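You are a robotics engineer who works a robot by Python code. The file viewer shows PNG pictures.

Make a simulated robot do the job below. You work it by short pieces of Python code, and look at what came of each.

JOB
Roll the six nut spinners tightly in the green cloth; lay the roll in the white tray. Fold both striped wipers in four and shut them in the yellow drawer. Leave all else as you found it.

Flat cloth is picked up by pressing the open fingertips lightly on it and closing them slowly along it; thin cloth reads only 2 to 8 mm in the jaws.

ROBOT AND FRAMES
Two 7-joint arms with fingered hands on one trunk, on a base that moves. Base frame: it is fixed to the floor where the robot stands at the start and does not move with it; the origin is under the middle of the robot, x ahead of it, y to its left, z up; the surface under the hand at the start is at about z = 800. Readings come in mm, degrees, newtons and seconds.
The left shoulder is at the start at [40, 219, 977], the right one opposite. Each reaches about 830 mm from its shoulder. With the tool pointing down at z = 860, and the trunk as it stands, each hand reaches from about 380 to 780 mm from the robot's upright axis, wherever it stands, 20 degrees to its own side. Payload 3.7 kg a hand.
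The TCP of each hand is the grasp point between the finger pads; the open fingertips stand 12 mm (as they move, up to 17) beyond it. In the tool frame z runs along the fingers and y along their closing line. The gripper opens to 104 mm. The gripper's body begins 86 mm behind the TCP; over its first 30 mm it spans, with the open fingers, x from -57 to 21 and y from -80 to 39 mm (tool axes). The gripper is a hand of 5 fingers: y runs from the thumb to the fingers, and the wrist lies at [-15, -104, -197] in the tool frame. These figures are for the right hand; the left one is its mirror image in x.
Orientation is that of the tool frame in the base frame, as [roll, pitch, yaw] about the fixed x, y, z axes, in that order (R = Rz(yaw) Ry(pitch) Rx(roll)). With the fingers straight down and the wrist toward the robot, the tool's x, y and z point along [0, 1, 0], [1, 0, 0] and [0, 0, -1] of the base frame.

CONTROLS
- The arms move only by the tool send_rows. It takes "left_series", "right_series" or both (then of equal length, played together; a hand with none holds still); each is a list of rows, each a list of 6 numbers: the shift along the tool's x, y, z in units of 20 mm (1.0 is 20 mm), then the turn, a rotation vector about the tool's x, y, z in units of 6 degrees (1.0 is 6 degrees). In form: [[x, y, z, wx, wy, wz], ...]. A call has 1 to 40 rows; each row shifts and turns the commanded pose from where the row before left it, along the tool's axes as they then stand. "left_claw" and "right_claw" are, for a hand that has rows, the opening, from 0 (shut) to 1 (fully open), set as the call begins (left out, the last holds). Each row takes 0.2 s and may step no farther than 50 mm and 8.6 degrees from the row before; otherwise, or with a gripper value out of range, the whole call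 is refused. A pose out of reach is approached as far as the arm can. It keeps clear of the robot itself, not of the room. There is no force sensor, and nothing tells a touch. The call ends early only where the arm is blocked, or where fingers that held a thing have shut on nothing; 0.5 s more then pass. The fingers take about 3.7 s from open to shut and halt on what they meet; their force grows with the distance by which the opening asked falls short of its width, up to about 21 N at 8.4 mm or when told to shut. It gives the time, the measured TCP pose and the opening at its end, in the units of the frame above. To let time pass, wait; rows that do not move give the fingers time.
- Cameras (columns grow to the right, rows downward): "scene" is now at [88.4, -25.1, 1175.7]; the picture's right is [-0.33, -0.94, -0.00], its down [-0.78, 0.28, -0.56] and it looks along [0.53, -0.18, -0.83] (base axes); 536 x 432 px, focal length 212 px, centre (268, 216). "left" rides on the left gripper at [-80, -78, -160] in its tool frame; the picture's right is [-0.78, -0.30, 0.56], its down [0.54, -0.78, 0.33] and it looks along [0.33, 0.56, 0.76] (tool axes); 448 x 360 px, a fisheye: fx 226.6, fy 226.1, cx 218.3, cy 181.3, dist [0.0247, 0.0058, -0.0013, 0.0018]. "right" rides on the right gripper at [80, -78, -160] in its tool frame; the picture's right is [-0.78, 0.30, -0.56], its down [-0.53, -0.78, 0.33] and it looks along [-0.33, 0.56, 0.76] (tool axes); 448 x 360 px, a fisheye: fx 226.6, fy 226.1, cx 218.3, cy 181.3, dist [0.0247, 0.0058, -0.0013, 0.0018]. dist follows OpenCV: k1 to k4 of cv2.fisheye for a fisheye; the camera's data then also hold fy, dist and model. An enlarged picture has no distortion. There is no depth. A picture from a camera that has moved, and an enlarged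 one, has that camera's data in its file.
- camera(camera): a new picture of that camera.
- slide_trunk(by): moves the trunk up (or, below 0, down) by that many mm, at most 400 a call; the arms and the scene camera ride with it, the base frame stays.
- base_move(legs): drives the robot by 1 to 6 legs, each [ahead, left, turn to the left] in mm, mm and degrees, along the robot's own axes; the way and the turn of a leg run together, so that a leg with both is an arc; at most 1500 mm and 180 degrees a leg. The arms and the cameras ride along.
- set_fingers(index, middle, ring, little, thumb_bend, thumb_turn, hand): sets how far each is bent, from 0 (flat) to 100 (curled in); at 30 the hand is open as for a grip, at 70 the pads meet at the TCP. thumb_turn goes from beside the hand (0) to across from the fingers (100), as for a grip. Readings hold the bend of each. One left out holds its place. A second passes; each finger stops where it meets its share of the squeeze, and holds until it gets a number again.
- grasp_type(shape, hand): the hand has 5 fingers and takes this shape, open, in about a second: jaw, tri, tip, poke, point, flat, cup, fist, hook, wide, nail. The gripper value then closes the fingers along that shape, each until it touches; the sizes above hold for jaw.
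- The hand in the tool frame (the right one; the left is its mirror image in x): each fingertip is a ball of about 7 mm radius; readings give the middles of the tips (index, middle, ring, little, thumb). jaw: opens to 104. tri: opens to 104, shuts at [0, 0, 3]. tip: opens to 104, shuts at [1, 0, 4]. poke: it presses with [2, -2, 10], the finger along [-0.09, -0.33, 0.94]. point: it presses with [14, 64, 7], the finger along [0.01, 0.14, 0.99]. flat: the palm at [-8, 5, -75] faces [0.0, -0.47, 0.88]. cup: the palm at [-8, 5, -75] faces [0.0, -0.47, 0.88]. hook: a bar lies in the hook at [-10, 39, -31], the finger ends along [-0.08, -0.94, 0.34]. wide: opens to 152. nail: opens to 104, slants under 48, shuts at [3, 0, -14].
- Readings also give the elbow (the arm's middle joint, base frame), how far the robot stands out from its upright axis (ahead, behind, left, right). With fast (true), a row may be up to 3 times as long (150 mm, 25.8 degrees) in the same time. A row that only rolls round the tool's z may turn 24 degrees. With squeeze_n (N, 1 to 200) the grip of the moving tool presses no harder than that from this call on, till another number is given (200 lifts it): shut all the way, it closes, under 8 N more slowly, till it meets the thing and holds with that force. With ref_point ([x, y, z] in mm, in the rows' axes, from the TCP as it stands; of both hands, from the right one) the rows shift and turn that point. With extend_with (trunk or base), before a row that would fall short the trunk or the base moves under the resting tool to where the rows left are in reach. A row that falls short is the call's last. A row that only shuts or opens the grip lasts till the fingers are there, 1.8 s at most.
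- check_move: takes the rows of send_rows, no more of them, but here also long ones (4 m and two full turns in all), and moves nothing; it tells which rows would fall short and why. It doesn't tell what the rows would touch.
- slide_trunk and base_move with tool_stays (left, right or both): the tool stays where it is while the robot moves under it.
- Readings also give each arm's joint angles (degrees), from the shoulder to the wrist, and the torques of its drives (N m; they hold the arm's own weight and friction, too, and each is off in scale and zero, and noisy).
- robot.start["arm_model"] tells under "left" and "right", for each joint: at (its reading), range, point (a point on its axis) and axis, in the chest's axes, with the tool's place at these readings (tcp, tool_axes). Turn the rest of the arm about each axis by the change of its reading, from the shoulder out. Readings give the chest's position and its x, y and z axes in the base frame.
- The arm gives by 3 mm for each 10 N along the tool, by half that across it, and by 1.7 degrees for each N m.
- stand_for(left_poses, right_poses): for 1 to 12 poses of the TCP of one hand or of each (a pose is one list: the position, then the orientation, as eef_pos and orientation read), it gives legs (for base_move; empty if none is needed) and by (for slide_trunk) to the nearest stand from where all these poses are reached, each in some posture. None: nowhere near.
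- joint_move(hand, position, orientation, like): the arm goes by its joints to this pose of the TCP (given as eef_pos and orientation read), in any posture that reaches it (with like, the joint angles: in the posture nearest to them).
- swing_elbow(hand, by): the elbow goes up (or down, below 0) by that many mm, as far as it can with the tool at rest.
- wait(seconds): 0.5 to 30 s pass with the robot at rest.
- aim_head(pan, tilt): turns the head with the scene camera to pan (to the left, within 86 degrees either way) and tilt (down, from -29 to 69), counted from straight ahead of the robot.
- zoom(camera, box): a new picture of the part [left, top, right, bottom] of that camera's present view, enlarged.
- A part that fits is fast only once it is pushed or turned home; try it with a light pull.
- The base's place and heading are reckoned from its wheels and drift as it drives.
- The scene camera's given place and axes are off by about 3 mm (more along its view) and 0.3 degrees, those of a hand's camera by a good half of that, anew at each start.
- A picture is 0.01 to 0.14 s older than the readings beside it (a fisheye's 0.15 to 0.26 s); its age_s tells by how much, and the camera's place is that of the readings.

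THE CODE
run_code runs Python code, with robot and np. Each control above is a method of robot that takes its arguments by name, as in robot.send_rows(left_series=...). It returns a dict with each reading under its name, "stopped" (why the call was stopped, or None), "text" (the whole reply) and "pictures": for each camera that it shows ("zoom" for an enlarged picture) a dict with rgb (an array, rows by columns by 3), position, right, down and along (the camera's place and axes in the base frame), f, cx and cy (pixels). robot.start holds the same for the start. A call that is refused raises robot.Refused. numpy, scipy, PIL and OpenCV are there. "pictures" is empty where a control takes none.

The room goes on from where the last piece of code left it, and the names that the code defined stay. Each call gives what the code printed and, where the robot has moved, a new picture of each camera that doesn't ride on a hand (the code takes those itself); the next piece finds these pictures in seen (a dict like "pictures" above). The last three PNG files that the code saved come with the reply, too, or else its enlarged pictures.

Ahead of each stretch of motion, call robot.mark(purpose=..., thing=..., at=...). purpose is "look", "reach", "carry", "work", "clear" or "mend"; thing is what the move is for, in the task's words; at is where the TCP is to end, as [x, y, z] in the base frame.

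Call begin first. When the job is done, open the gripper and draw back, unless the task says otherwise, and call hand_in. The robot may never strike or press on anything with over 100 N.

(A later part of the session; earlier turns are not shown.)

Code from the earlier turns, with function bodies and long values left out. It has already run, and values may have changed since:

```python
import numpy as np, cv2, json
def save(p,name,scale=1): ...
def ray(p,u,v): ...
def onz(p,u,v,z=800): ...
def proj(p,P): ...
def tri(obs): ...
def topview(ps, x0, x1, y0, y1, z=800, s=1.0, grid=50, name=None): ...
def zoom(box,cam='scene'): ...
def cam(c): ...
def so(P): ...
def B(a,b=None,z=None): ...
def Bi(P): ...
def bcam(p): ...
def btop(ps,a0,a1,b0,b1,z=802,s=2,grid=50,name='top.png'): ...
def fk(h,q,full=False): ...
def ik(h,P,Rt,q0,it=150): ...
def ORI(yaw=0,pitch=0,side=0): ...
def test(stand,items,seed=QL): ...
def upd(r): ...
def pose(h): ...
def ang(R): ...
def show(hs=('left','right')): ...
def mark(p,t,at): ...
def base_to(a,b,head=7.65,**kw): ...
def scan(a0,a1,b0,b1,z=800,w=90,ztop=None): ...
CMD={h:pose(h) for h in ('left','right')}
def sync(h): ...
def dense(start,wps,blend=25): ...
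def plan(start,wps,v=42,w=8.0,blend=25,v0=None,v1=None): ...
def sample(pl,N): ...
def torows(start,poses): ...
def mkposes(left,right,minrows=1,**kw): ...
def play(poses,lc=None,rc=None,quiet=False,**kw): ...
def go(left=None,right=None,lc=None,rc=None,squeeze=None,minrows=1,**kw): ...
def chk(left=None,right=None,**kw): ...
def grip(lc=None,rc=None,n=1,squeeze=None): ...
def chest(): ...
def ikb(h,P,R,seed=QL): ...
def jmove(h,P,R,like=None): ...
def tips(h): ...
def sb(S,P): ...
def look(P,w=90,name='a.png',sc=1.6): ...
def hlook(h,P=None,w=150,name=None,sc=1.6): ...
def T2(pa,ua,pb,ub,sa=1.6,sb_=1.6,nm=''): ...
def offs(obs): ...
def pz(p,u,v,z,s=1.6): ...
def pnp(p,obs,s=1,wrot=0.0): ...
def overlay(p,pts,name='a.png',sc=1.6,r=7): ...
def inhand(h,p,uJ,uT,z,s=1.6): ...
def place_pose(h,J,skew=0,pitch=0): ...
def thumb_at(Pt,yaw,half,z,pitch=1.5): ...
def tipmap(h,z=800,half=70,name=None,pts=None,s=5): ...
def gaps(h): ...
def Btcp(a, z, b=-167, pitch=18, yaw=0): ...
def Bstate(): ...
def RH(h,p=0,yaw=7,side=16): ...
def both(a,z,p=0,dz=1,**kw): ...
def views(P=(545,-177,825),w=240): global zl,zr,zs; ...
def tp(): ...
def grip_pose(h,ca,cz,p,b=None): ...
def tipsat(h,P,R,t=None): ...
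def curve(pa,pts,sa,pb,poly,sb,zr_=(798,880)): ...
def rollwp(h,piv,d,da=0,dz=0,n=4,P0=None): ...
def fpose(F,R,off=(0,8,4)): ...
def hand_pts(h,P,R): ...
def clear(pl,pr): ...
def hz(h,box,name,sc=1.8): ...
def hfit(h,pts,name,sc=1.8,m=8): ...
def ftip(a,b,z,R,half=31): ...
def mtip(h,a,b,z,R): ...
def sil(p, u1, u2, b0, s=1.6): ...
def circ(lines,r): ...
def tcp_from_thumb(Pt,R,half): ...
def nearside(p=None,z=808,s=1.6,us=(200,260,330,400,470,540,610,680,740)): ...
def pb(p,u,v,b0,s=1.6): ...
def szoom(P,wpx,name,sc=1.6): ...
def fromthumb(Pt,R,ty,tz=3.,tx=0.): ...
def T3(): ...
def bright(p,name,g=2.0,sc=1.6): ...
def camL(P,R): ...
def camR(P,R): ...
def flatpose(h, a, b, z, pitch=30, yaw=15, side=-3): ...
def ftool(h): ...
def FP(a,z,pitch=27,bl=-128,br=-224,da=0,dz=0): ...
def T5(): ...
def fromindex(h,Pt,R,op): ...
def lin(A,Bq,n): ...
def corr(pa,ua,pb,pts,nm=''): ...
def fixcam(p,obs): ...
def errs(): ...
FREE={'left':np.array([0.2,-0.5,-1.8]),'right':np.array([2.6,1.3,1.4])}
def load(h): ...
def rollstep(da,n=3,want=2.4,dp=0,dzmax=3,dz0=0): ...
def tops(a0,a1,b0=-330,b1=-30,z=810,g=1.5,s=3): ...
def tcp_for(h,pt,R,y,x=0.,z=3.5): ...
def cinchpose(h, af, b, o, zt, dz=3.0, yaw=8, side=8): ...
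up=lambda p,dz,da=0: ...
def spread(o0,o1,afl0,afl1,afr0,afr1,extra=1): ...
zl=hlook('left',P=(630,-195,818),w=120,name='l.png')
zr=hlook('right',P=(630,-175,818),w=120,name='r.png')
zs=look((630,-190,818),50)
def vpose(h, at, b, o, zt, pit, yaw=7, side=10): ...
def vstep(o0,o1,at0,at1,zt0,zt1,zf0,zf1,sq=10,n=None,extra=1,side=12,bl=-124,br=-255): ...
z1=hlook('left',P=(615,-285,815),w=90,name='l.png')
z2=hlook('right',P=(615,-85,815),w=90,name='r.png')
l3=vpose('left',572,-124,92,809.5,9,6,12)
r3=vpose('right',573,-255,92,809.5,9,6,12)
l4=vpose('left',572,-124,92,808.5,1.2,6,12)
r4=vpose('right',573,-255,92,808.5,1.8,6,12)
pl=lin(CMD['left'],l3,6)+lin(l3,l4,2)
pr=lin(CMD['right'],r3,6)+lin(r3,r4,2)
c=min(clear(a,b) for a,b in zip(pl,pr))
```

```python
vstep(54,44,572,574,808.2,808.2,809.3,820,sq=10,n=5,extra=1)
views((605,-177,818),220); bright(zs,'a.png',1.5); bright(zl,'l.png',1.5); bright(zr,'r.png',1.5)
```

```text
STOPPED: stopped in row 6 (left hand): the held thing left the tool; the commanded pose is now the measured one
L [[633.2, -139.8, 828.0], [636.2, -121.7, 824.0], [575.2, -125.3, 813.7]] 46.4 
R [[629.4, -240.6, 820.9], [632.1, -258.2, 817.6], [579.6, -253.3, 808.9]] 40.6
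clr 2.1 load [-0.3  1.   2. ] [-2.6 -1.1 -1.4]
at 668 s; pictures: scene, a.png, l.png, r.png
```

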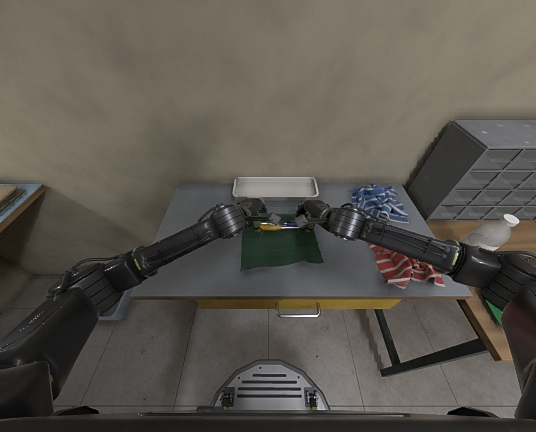

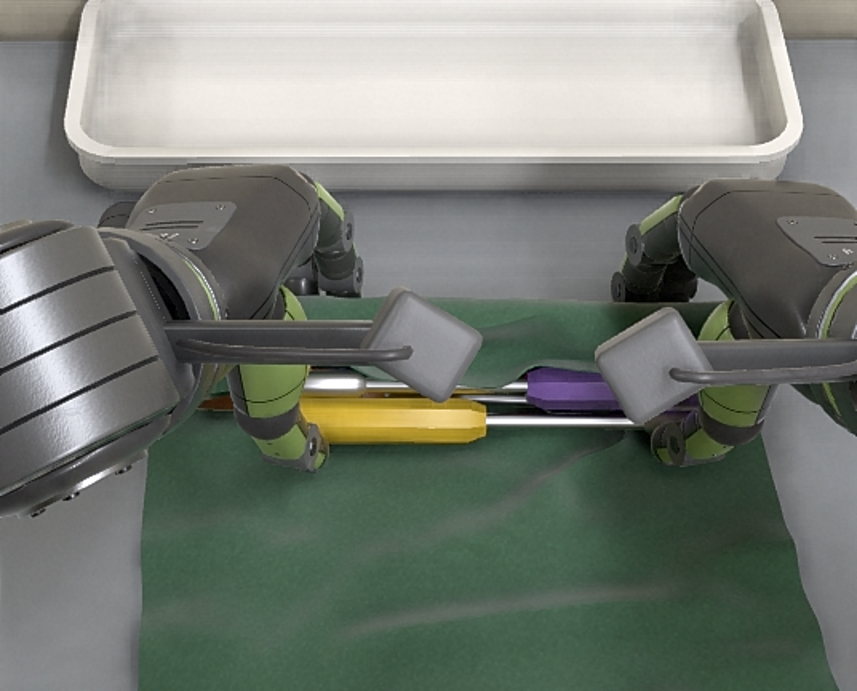

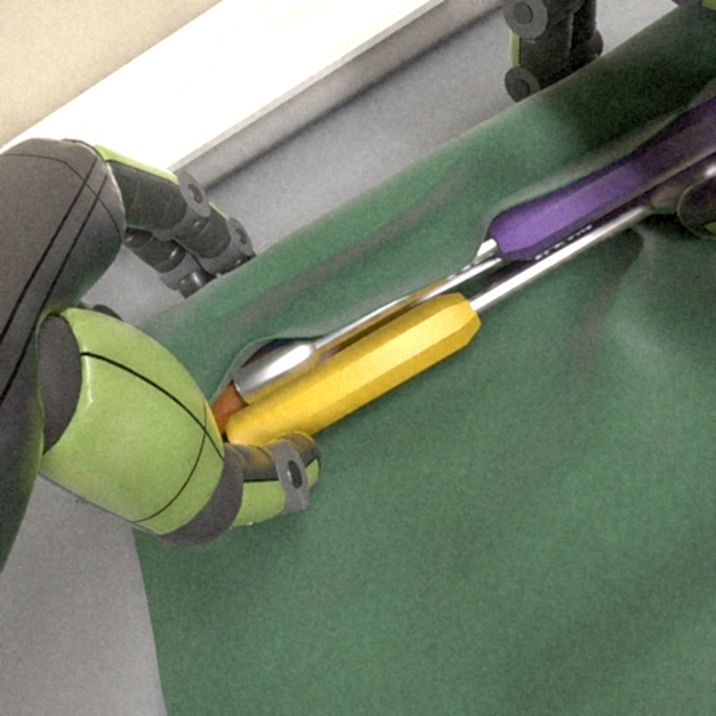

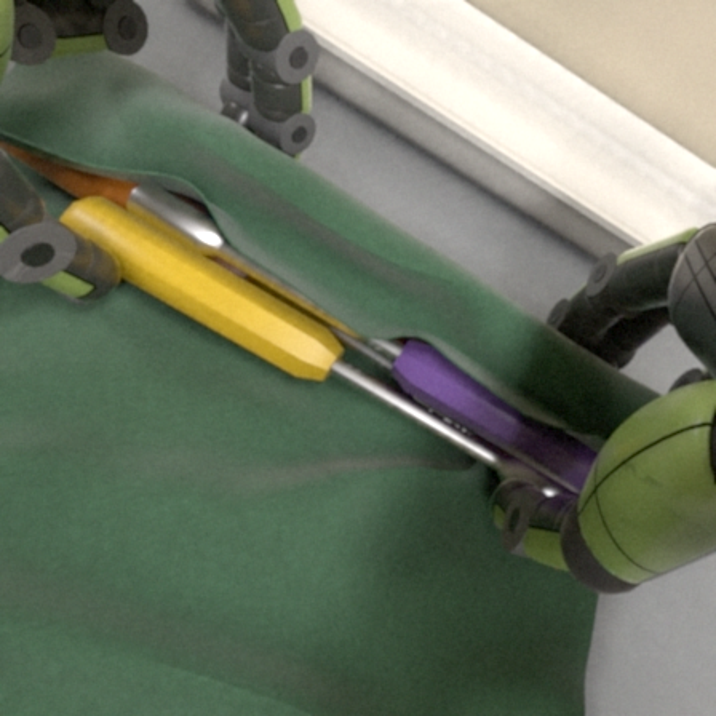

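```python
mark('clear','green cloth roll',(604,-188,816))
pit=np.degrees(np.arcsin(5/61))
l1=vpose('left',574,-124,44,808.6,pit,6,12); r1=vpose('right',576,-255,44,808.6,pit,6,12)
play({'left':lin(CMD['left'],l1,3),'right':lin(CMD['right'],r1,3)},quiet=True); T3()
l2=up(l1,1); r2=up(r1,1)
play({'left':lin(l1,l2,5),'right':lin(r1,r2,5)},lc=72,rc=72,quiet=True); T3()
views((605,-177,818),220); bright(zs,'a.png',1.5); bright(zl,'l.png',1.5); bright(zr,'r.png',1.5)
```

```text
L [[637.8, -138.0, 820.8], [639.1, -121.4, 817.7], [574.6, -124.2, 815.0]] 49.1 
R [[632.8, -240.7, 815.2], [635.6, -258.3, 813.0], [579.3, -255.5, 809.9]] 40.6
L [[640.7, -138.7, 815.4], [641.2, -122.1, 812.8], [566.9, -121.6, 809.1]] 60.5 
R [[645.5, -241.2, 815.0], [648.3, -257.4, 812.6], [560.3, -257.8, 808.2]] 72.9
at 673 s; pictures: scene, a.png, l.png, r.png
```

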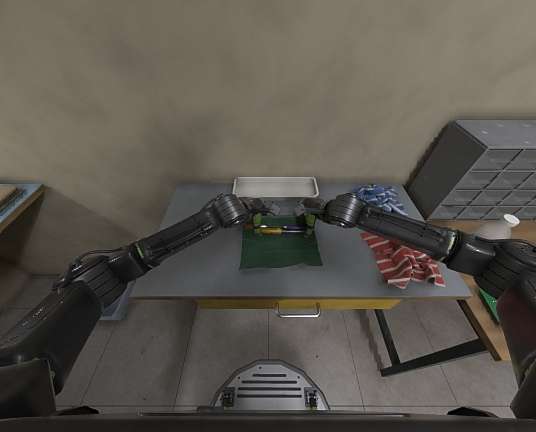

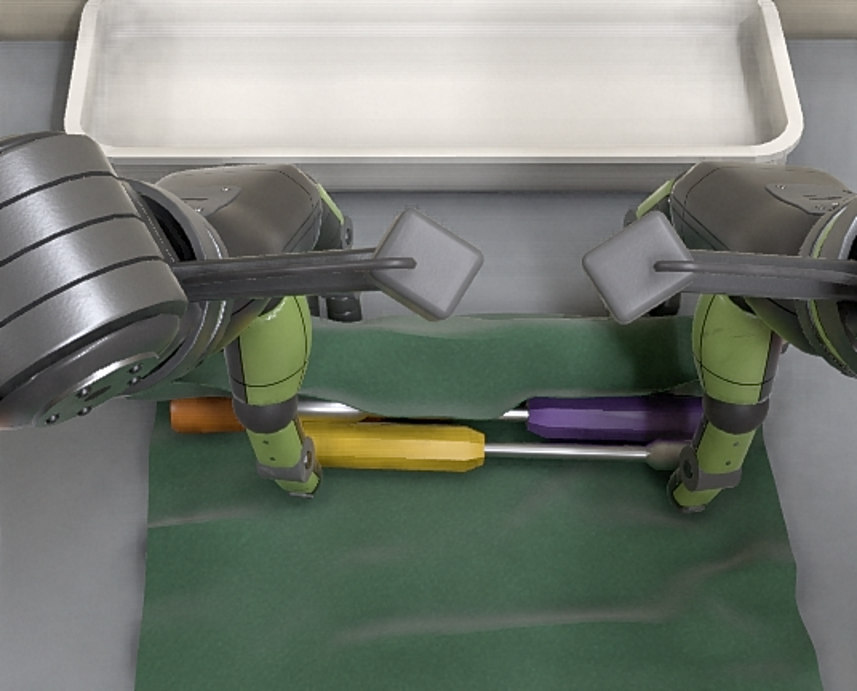

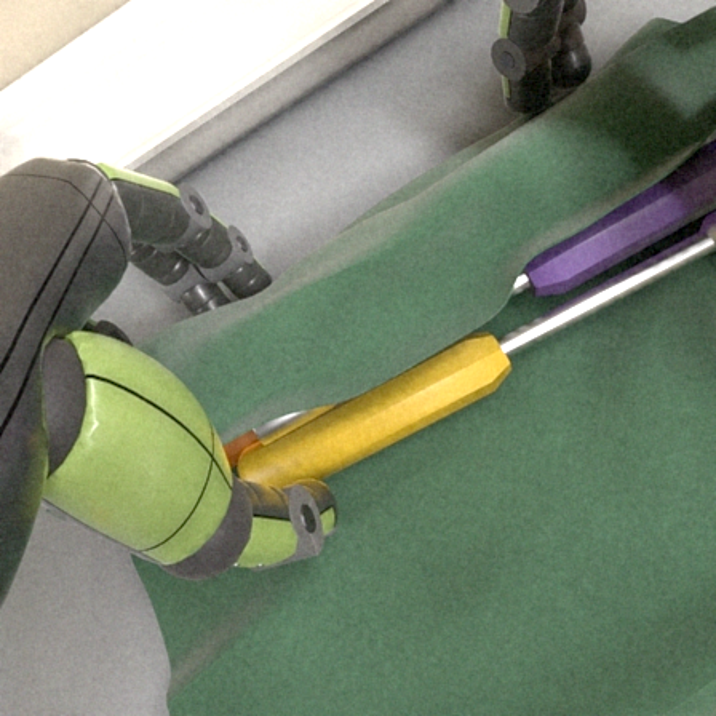

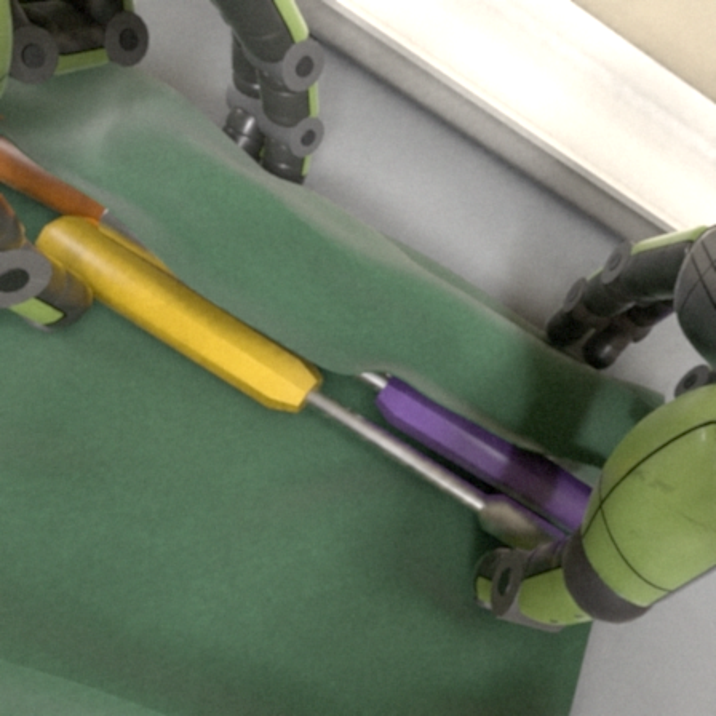

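```python
mark('reach','green cloth tail corners',(470,-188,860))
A=CMD['left'];Bq=CMD['right']
l1=up(A,4); r1=up(Bq,4); l2=up(A,44,-4); r2=up(Bq,44,-4)
l3=(np.array([500.,-100,868]),ORI(-6,8,-6)); r3=(np.array([500.,-268,866]),ORI(6,8,6))
pl=lin(A,l1,3)+lin(l1,l2,3)+lin(l2,l3,4); pr=lin(Bq,r1,3)+lin(r1,r2,3)+lin(r2,r3,4)
play({'left':pl,'right':pr},lc=76,rc=76,quiet=True); T3()
views((500,-185,803),300); zs=look((520,-185,803),120); tops(390,700,-340,-30,z=802,s=2.6)
```

```text
L [[543.2, -114.1, 869.9], [545.1, -97.1, 867.9], [454.3, -95.1, 857.2]] 77.2 
R [[543.8, -254.9, 869.2], [545.5, -269.9, 867.7], [455.0, -271.6, 856.0]] 76.0
at 676 s; pictures: scene, t1.png, t2.png, t3.png
```

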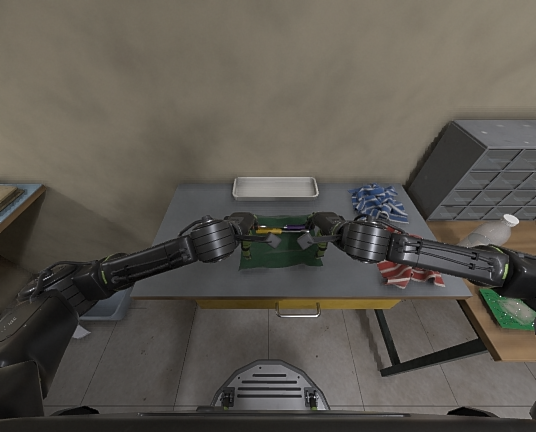

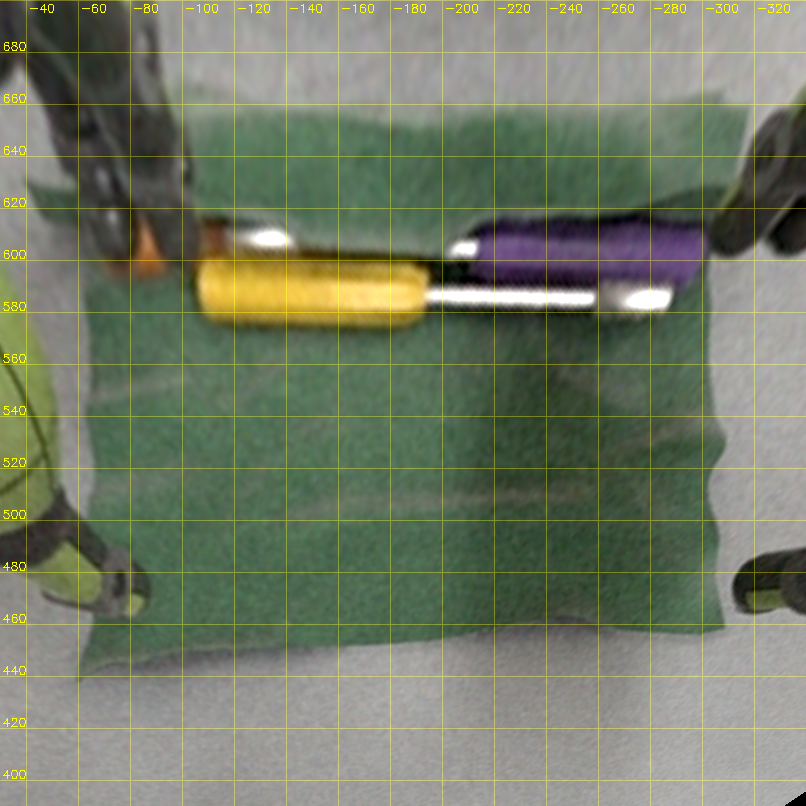

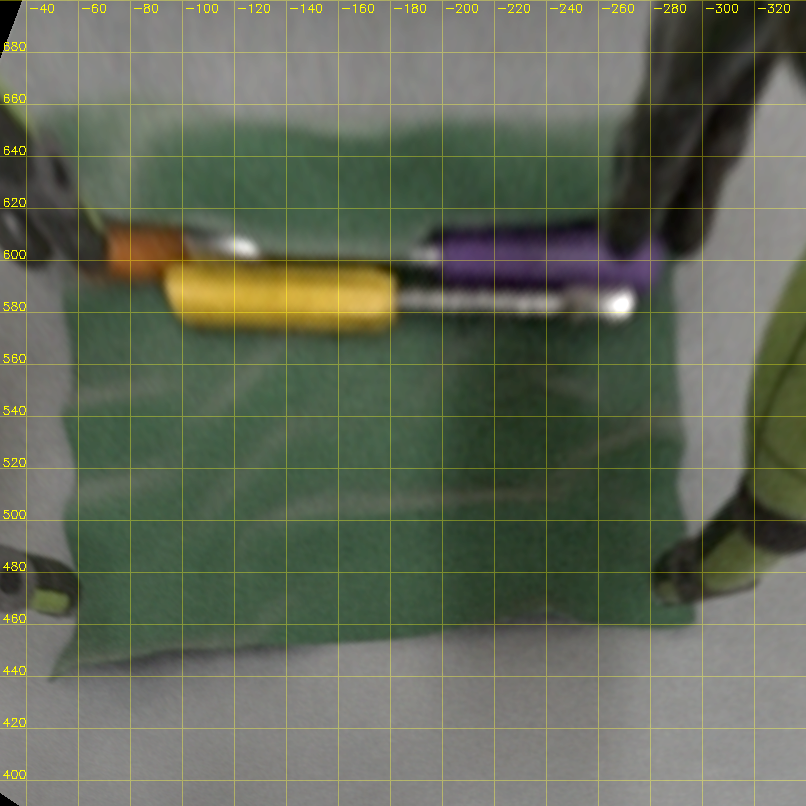

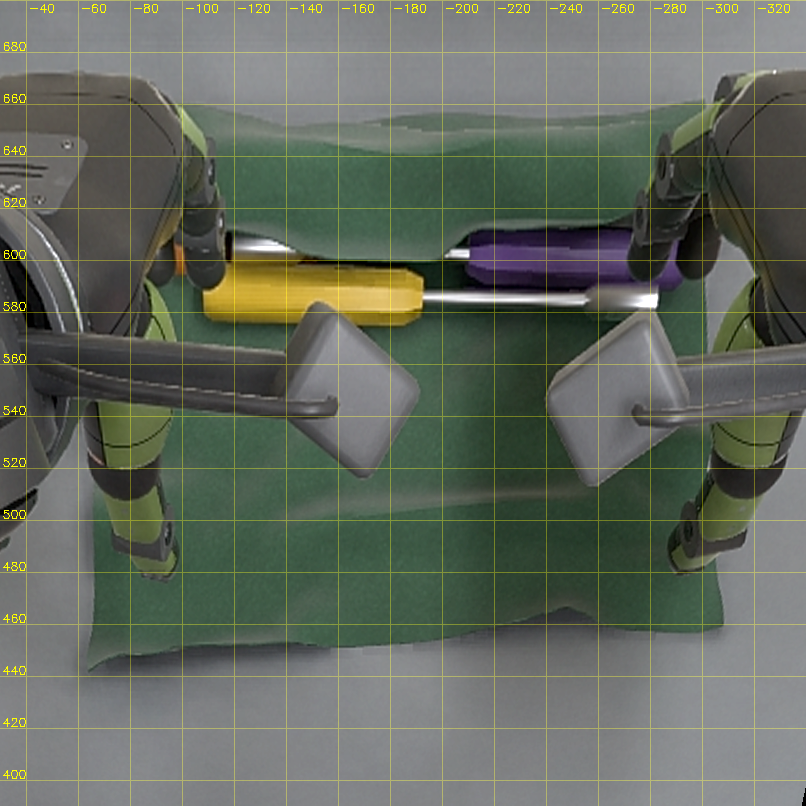

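```python
zl=hlook('left',P=(605,-215,818),w=150,name='l.png'); zr=hlook('right',P=(605,-140,818),w=150,name='r.png'); zs=look((605,-185,815),75)
bright(zs,'a.png',1.7); bright(zl,'l.png',1.8); bright(zr,'r.png',1.8)
```

```text
at 676 s; pictures: a.png, l.png, r.png
```

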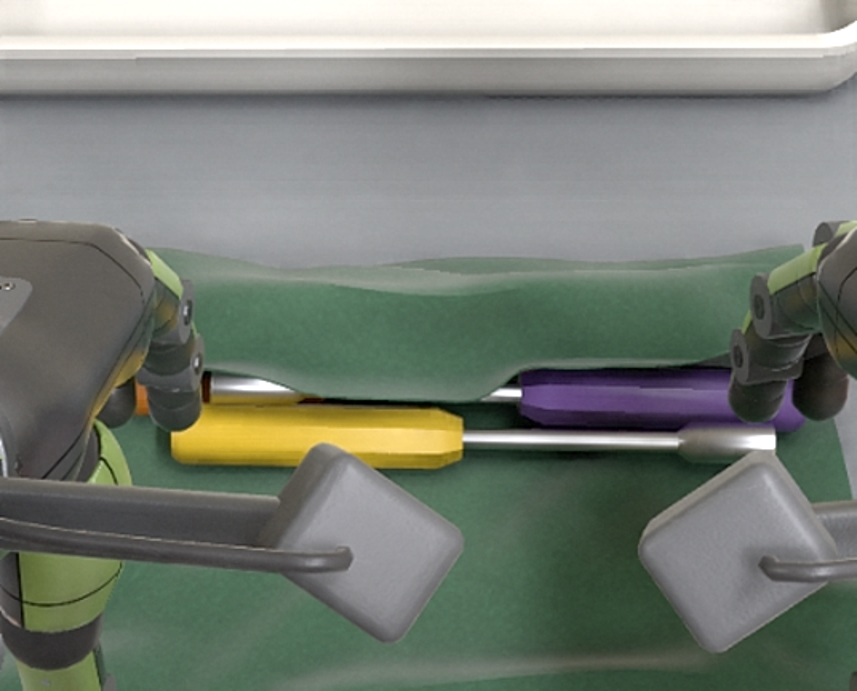

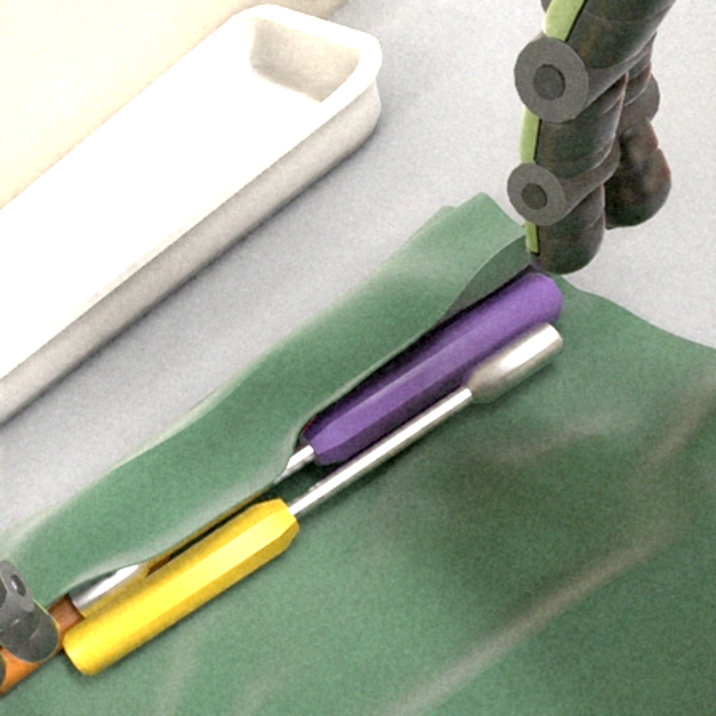

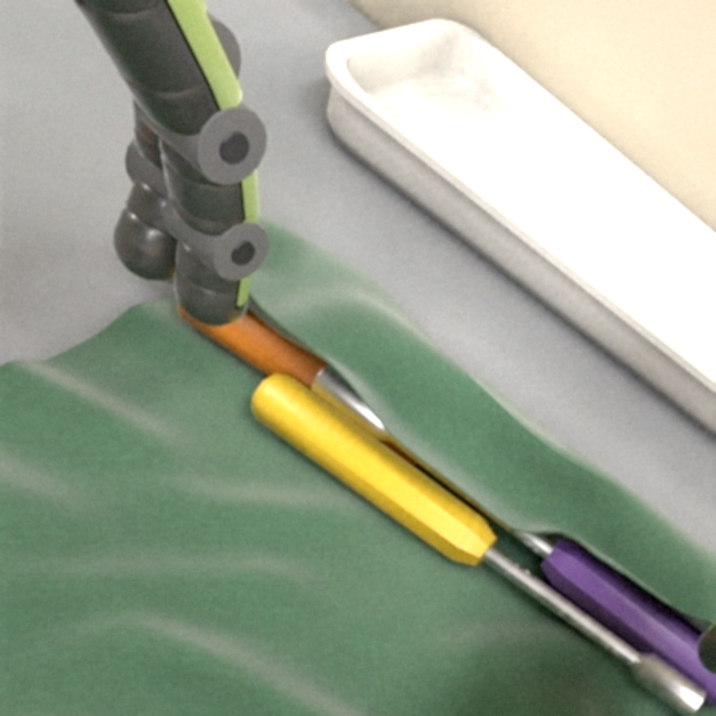

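```python
mark('work','green cloth inner flap',(590,-188,822))
def fpose(h,af,b,zf,o,pit,yaw=6,side=6):
    s=1 if h=='right' else -1
    R=ORI(s*yaw,pit,s*side); d=o+17.
    return np.array([af,b,zf])-R@np.array([0,d/2,3.9])-FREE[h],R
l1=fpose('left',613,-122,850,40,22); r1=fpose('right',613,-250,850,40,22)
l2=fpose('left',613,-122,833,40,22); r2=fpose('right',613,-250,833,40,22)
pl=lin(CMD['left'],l1,7)+lin(l1,l2,3); pr=lin(CMD['right'],r1,7)+lin(r1,r2,3)
c=min(clear(a,b) for a,b in zip(pl,pr)); print(c); assert c>-8
play({'left':pl,'right':pr},lc=40,rc=40,quiet=True); T3(); print('load',load('left').round(1),load('right').round(1))
views((605,-177,818),200); bright(zs,'a.png',1.5); bright(zl,'l.png',1.5); bright(zr,'r.png',1.5)
```

```text
-13.801354973553202
Traceback (most recent call last):
  File "code349", line 9, in <module>
    c=min(clear(a,b) for a,b in zip(pl,pr)); print(c); assert c>-8
                                                              ^^^^
AssertionError
at 676 s; pictures: none, as the robot has not moved
```

```python
l1=fpose('left',613,-122,850,40,22,8,11); r1=fpose('right',613,-250,850,40,22,8,11)
l2=fpose('left',613,-122,833,40,22,8,11); r2=fpose('right',613,-250,833,40,22,8,11)
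pl=lin(CMD['left'],l1,7)+lin(l1,l2,3); pr=lin(CMD['right'],r1,7)+lin(r1,r2,3)
c=min(clear(a,b) for a,b in zip(pl,pr)); print(c); assert c>-8
play({'left':pl,'right':pr},lc=40,rc=40,quiet=True); T3(); print('load',load('left').round(1),load('right').round(1))
views((605,-177,818),200); bright(zs,'a.png',1.5); bright(zl,'l.png',1.5); bright(zr,'r.png',1.5)
```

```text
12.755465921970341
L [[609.0, -129.8, 835.1], [612.7, -113.0, 831.6], [560.0, -113.8, 812.8]] 39.0 
R [[606.7, -243.3, 831.8], [610.5, -258.9, 828.2], [558.1, -258.4, 810.5]] 41.0
load [-0.6  0.8  0.2] [-2.7 -0.6 -2. ]
at 679 s; pictures: scene, a.png, l.png, r.png
```

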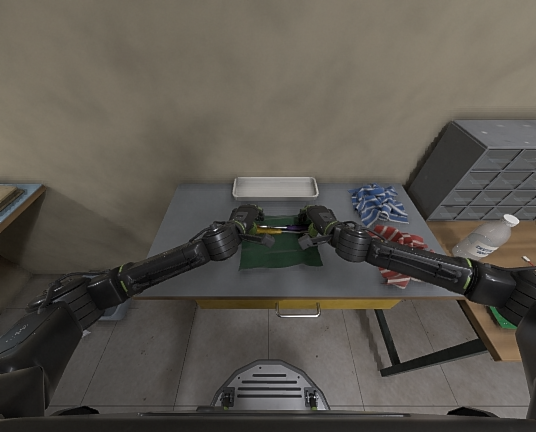

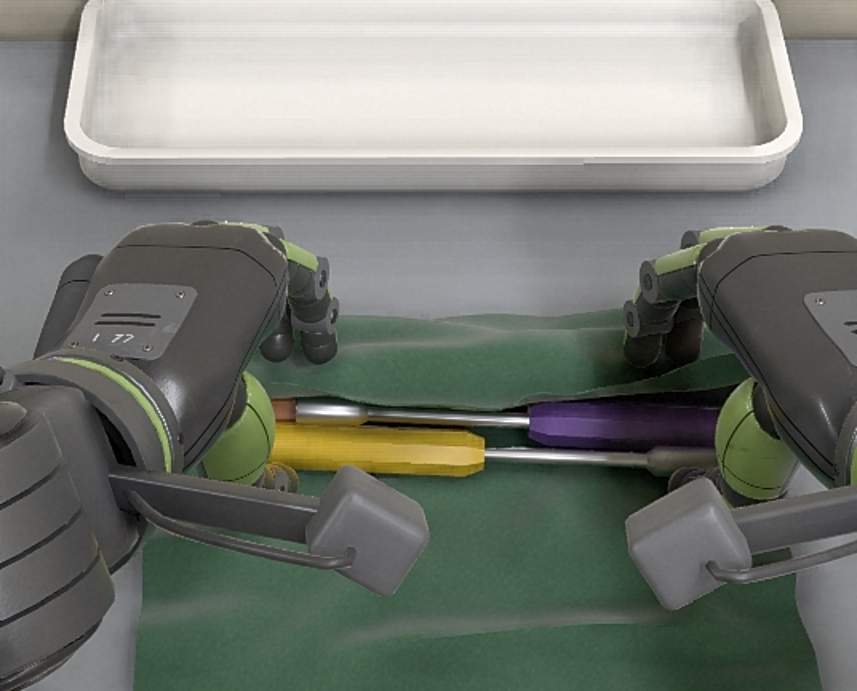

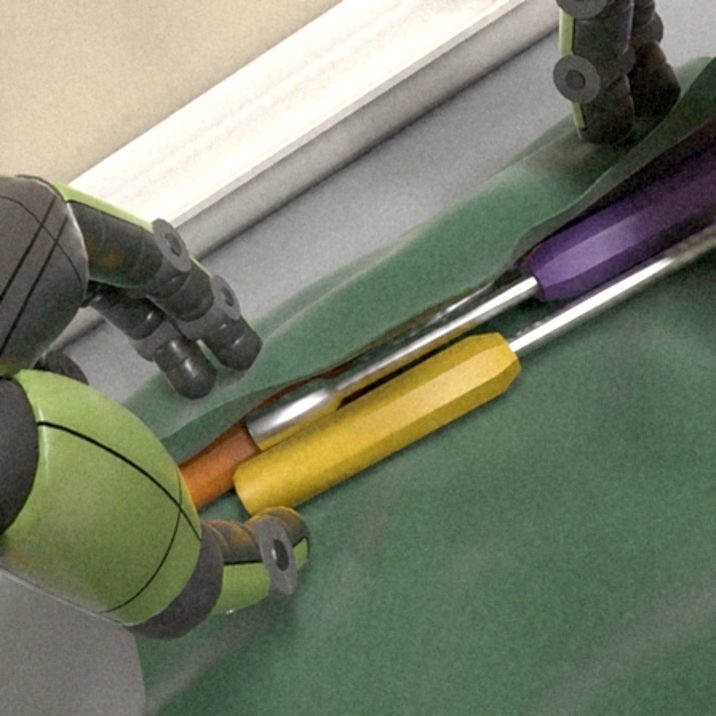

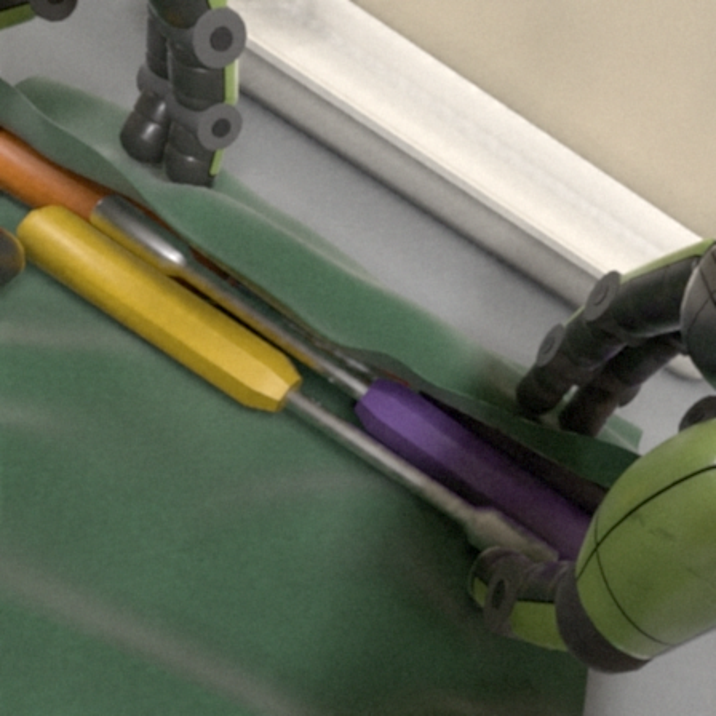

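```python
FREE['right']=np.array([0.,0.3,-0.4]); FREE['left']=np.array([-0.2,-0.3,-1.9])
l2=fpose('left',613,-122,829,40,18,8,11); r2=fpose('right',611,-250,828,40,18,8,11)
play({'left':lin(CMD['left'],l2,2),'right':lin(CMD['right'],r2,2)},quiet=True); T3(); print('load',load('left').round(1),load('right').round(1))
```

```text
L [[609.3, -130.5, 830.9], [612.7, -113.6, 827.2], [558.8, -114.4, 812.2]] 39.0 
R [[608.1, -242.4, 829.3], [611.7, -258.0, 825.6], [558.1, -257.5, 811.6]] 41.0
load [-0.5  0.1 -0.1] [0.6 0.3 0.4]
at 680 s; pictures: scene
```

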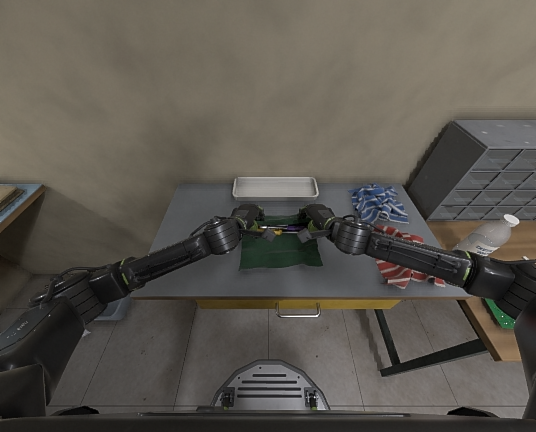

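```python
l1=fpose('left',614,-112,838,36,8,8,10); l2=fpose('left',618,-97,837,30,0,8,8); l3=fpose('left',619,-97,825,30,-7,8,8)
r3=fpose('right',612,-250,827.5,30,-5,8,11)
pl=lin(CMD['left'],l1,2)+lin(l1,l2,2)+lin(l2,l3,3); pr=lin(CMD['right'],fpose('right',611,-250,828,40,2,8,11),3)+lin(fpose('right',611,-250,828,40,2,8,11),r3,2)+[r3]*2
c=min(clear(a,b) for a,b in zip(pl,pr)); print(c); assert c>-8
play({'left':pl[:3],'right':pr[:3]},quiet=True)
play({'left':pl[3:],'right':pr[3:]},lc=30,rc=30,quiet=True); T3(); print('load',load('left').round(1),load('right').round(1))
zl=hlook('left',P=(605,-190,822),w=200,name='l.png'); zr=hlook('right',P=(605,-160,822),w=200,name='r.png'); zs=look((605,-185,815),90)
bright(zs,'a.png',1.7); bright(zl,'l.png',1.8); bright(zr,'r.png',1.8)
```

```text
20.930971440584372
L [[617.2, -105.5, 826.4], [618.3, -88.9, 823.3], [574.5, -89.6, 831.2]] 28.1 
R [[610.1, -240.7, 828.5], [613.1, -258.2, 826.0], [566.6, -255.6, 832.3]] 30.4
load [ 0.3  0.7 -0.3] [ 0.9  0.7 -0.1]
at 683 s; pictures: scene, a.png, l.png, r.png
```

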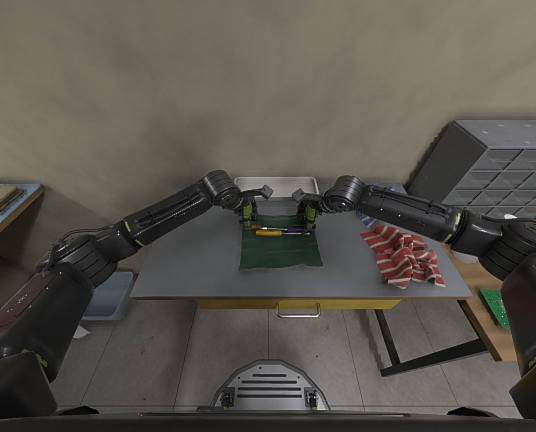

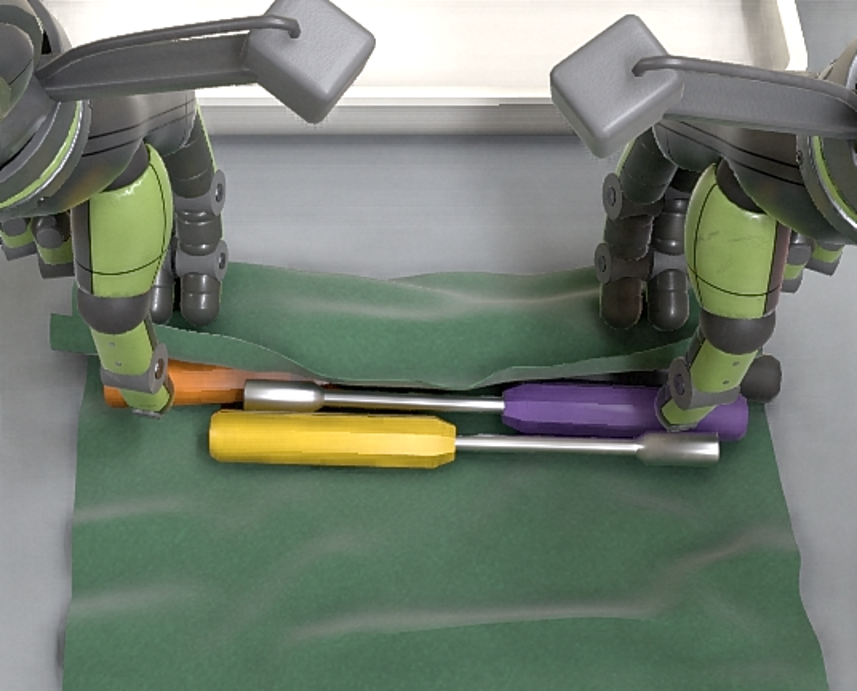

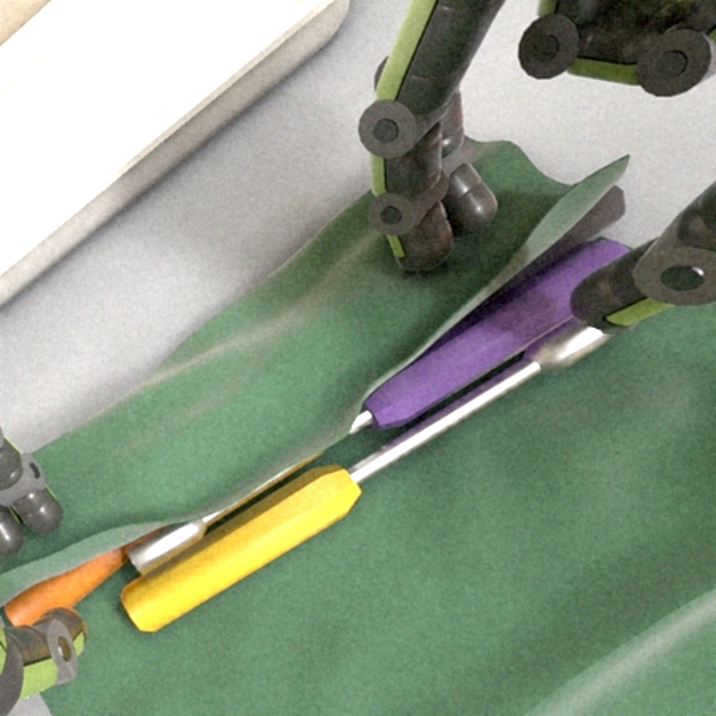

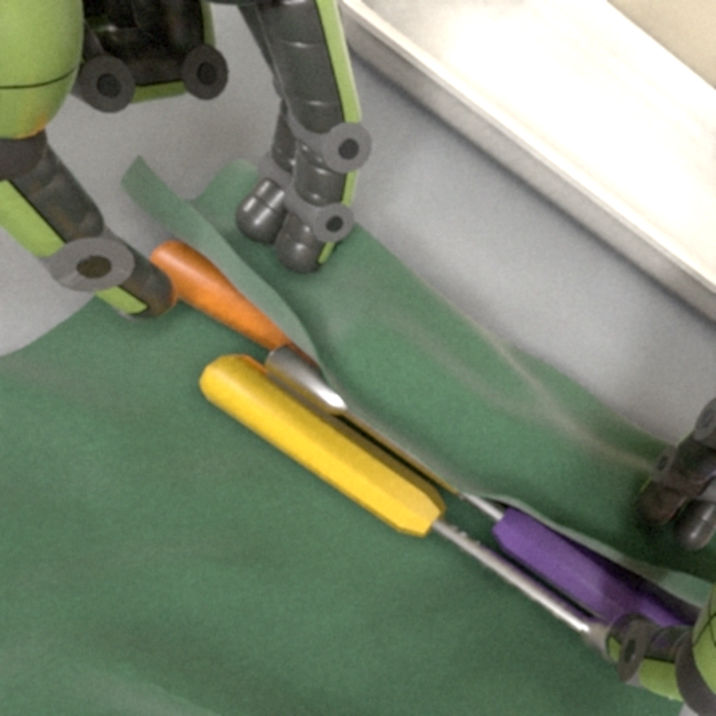

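```python
edgeL=[(0,573),(60,552),(120,527),(170,520),(230,505),(300,462),(352,430),(372,392),(420,350),(470,295),(520,245),(560,198),(600,170),(629,156)]
for u in [(165,323),(200,329),(240,337),(610,360),(640,352),(680,339)]:
    corr(zs,u,zl,edgeL,nm=str(u))
print(pb(zl,629,156,-300), pb(zr,140,157,-42))
```

```text
(165, 323) [600.4 -94.4 838. ] 0.1 [ 27. 564.]
(200, 329) [ 596.2 -106.3  839.9] 0.0 [ 60. 552.]
(240, 337) [ 593.3 -119.6  839.2] 0.2 [ 99. 536.]
(610, 360) [ 590.  -244.2  830.9] 0.2 [465. 300.]
(640, 352) [ 591.1 -254.3  834.1] 0.1 [498. 268.]
(680, 339) [ 593.5 -267.4  837.7] 0.1 [538. 224.]
[ 596.4 -300.   831.2] [613.6 -42.  822.2]
at 683 s; pictures: none, as the robot has not moved
```

```python
l1=fpose('left',605,-96,829.3,0,2,8,7); r1=fpose('right',600,-250,829.3,0,2,8,9)
pl=lin(CMD['left'],l1,5)+[l1]*2; pr=lin(CMD['right'],r1,5)+[r1]*2
play({'left':pl,'right':pr},lc=0,rc=0,quiet=True,squeeze_n=15); T3(); print('load',load('left').round(1),load('right').round(1),gaps('left')[0],gaps('right')[0])
l2=up(l1,9,-6); r2=up(r1,9,-6)
play({'left':lin(l1,l2,2),'right':lin(r1,r2,2)},quiet=True); print(gaps('left')[0],gaps('right')[0])
zl=hlook('left',P=(600,-190,822),w=200,name='l.png'); zr=hlook('right',P=(600,-160,822),w=200,name='r.png'); zs=look((605,-185,815),90)
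bright(zs,'a.png',1.7); bright(zl,'l.png',1.8); bright(zr,'r.png',1.8)
```

```text
L [[599.0, -103.4, 830.0], [600.2, -87.2, 826.1], [587.1, -92.2, 827.5]] 0.0 
R [[592.5, -242.6, 830.4], [594.2, -258.1, 826.9], [584.8, -252.1, 828.9]] 0.0
load [ 0.   0.8 -0.9] [0.  0.  0.4] [16.6 14.1] [12.3 11.3]
[15.5 12.4] [9.9 9.7]
at 686 s; pictures: scene, a.png, l.png, r.png
```

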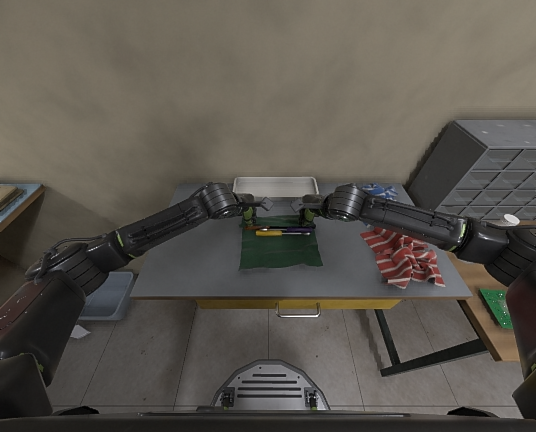

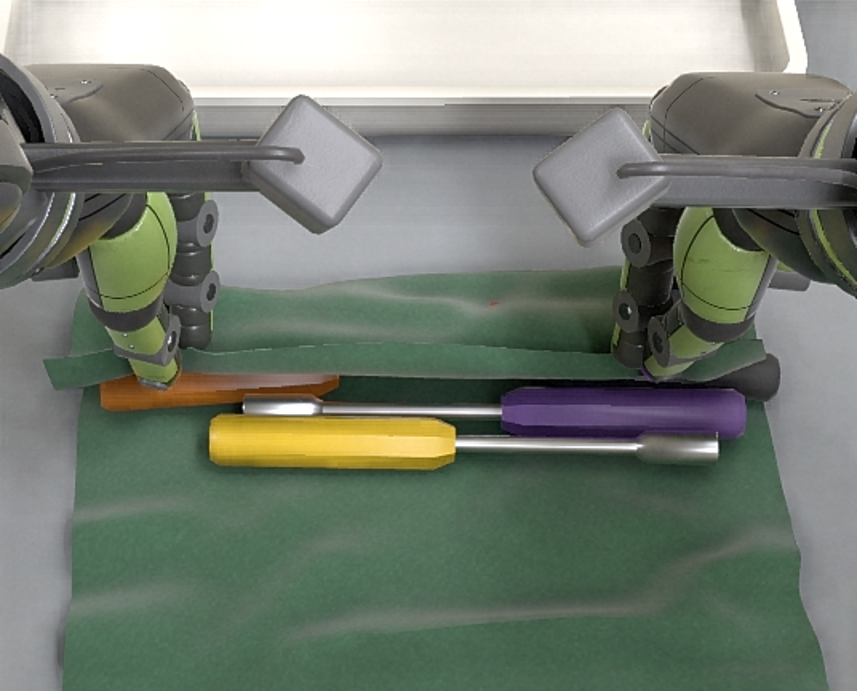

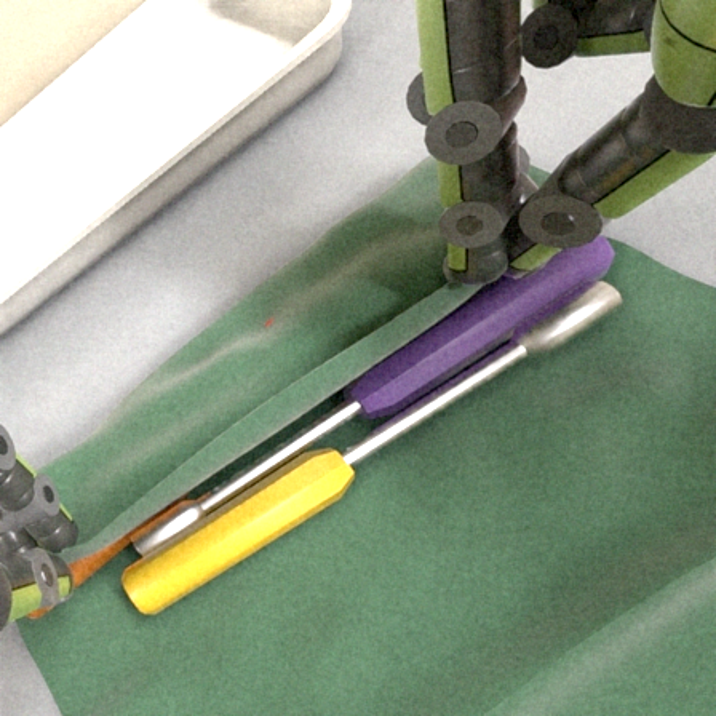

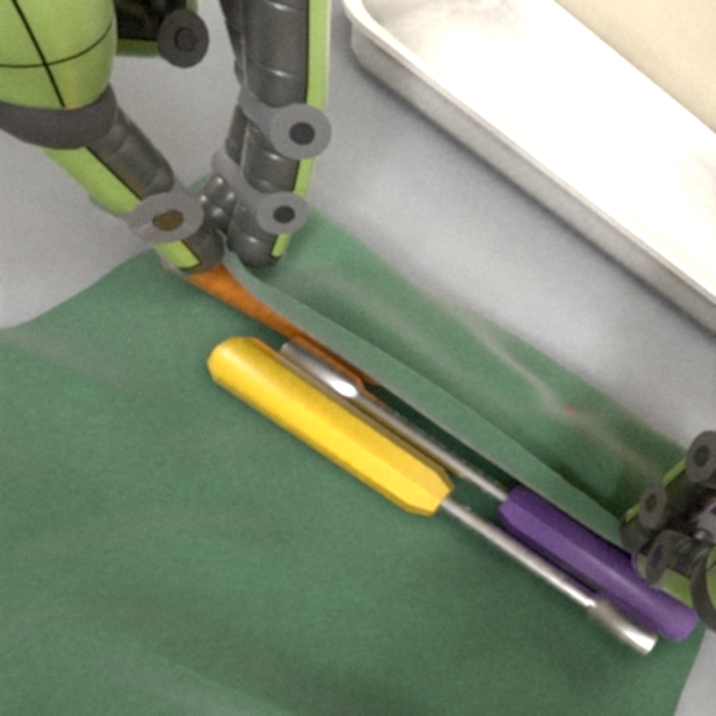

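```python
mark('work','green cloth inner flap',(625,-180,892))
Rl=ORI(-8,6,-7); Rr=ORI(8,6,9)
bl=CMD['left'][0][1]; br=CMD['right'][0][1]; print(bl,br)
go(left=[(np.array([600.,bl,862]),Rl),(np.array([622.,bl,890]),Rl)],right=[(np.array([598.,br,860]),Rr),(np.array([622.,br,888]),Rr)],minrows=6)
print(errs(),gaps('left')[0],gaps('right')[0])
zl=hlook('left',P=(610,-190,835),w=200,name='l.png'); zr=hlook('right',P=(610,-160,835),w=200,name='r.png'); zs=look((610,-185,830),90)
bright(zs,'a.png',1.7); bright(zl,'l.png',1.8); bright(zr,'r.png',1.8)
```

```text
-94.02828294813739 -252.10511710376477
left 6 rows -> [622.6 -93.8 887.3] [-8.1  5.9 -7.2] err [ 0.6  0.2 -2.7] 0.3 open 0.0
right 6 rows -> [ 622.2 -251.5  887.9] [7.9 5.8 8.7] err [ 0.2  0.6 -0.1] 0.3 open 0.0
[[0.6, 0.2, -2.7], [0.2, 0.6, -0.1]] [15.5 12.5] [10.6  8.4]
at 688 s; pictures: scene, a.png, l.png, r.png
```

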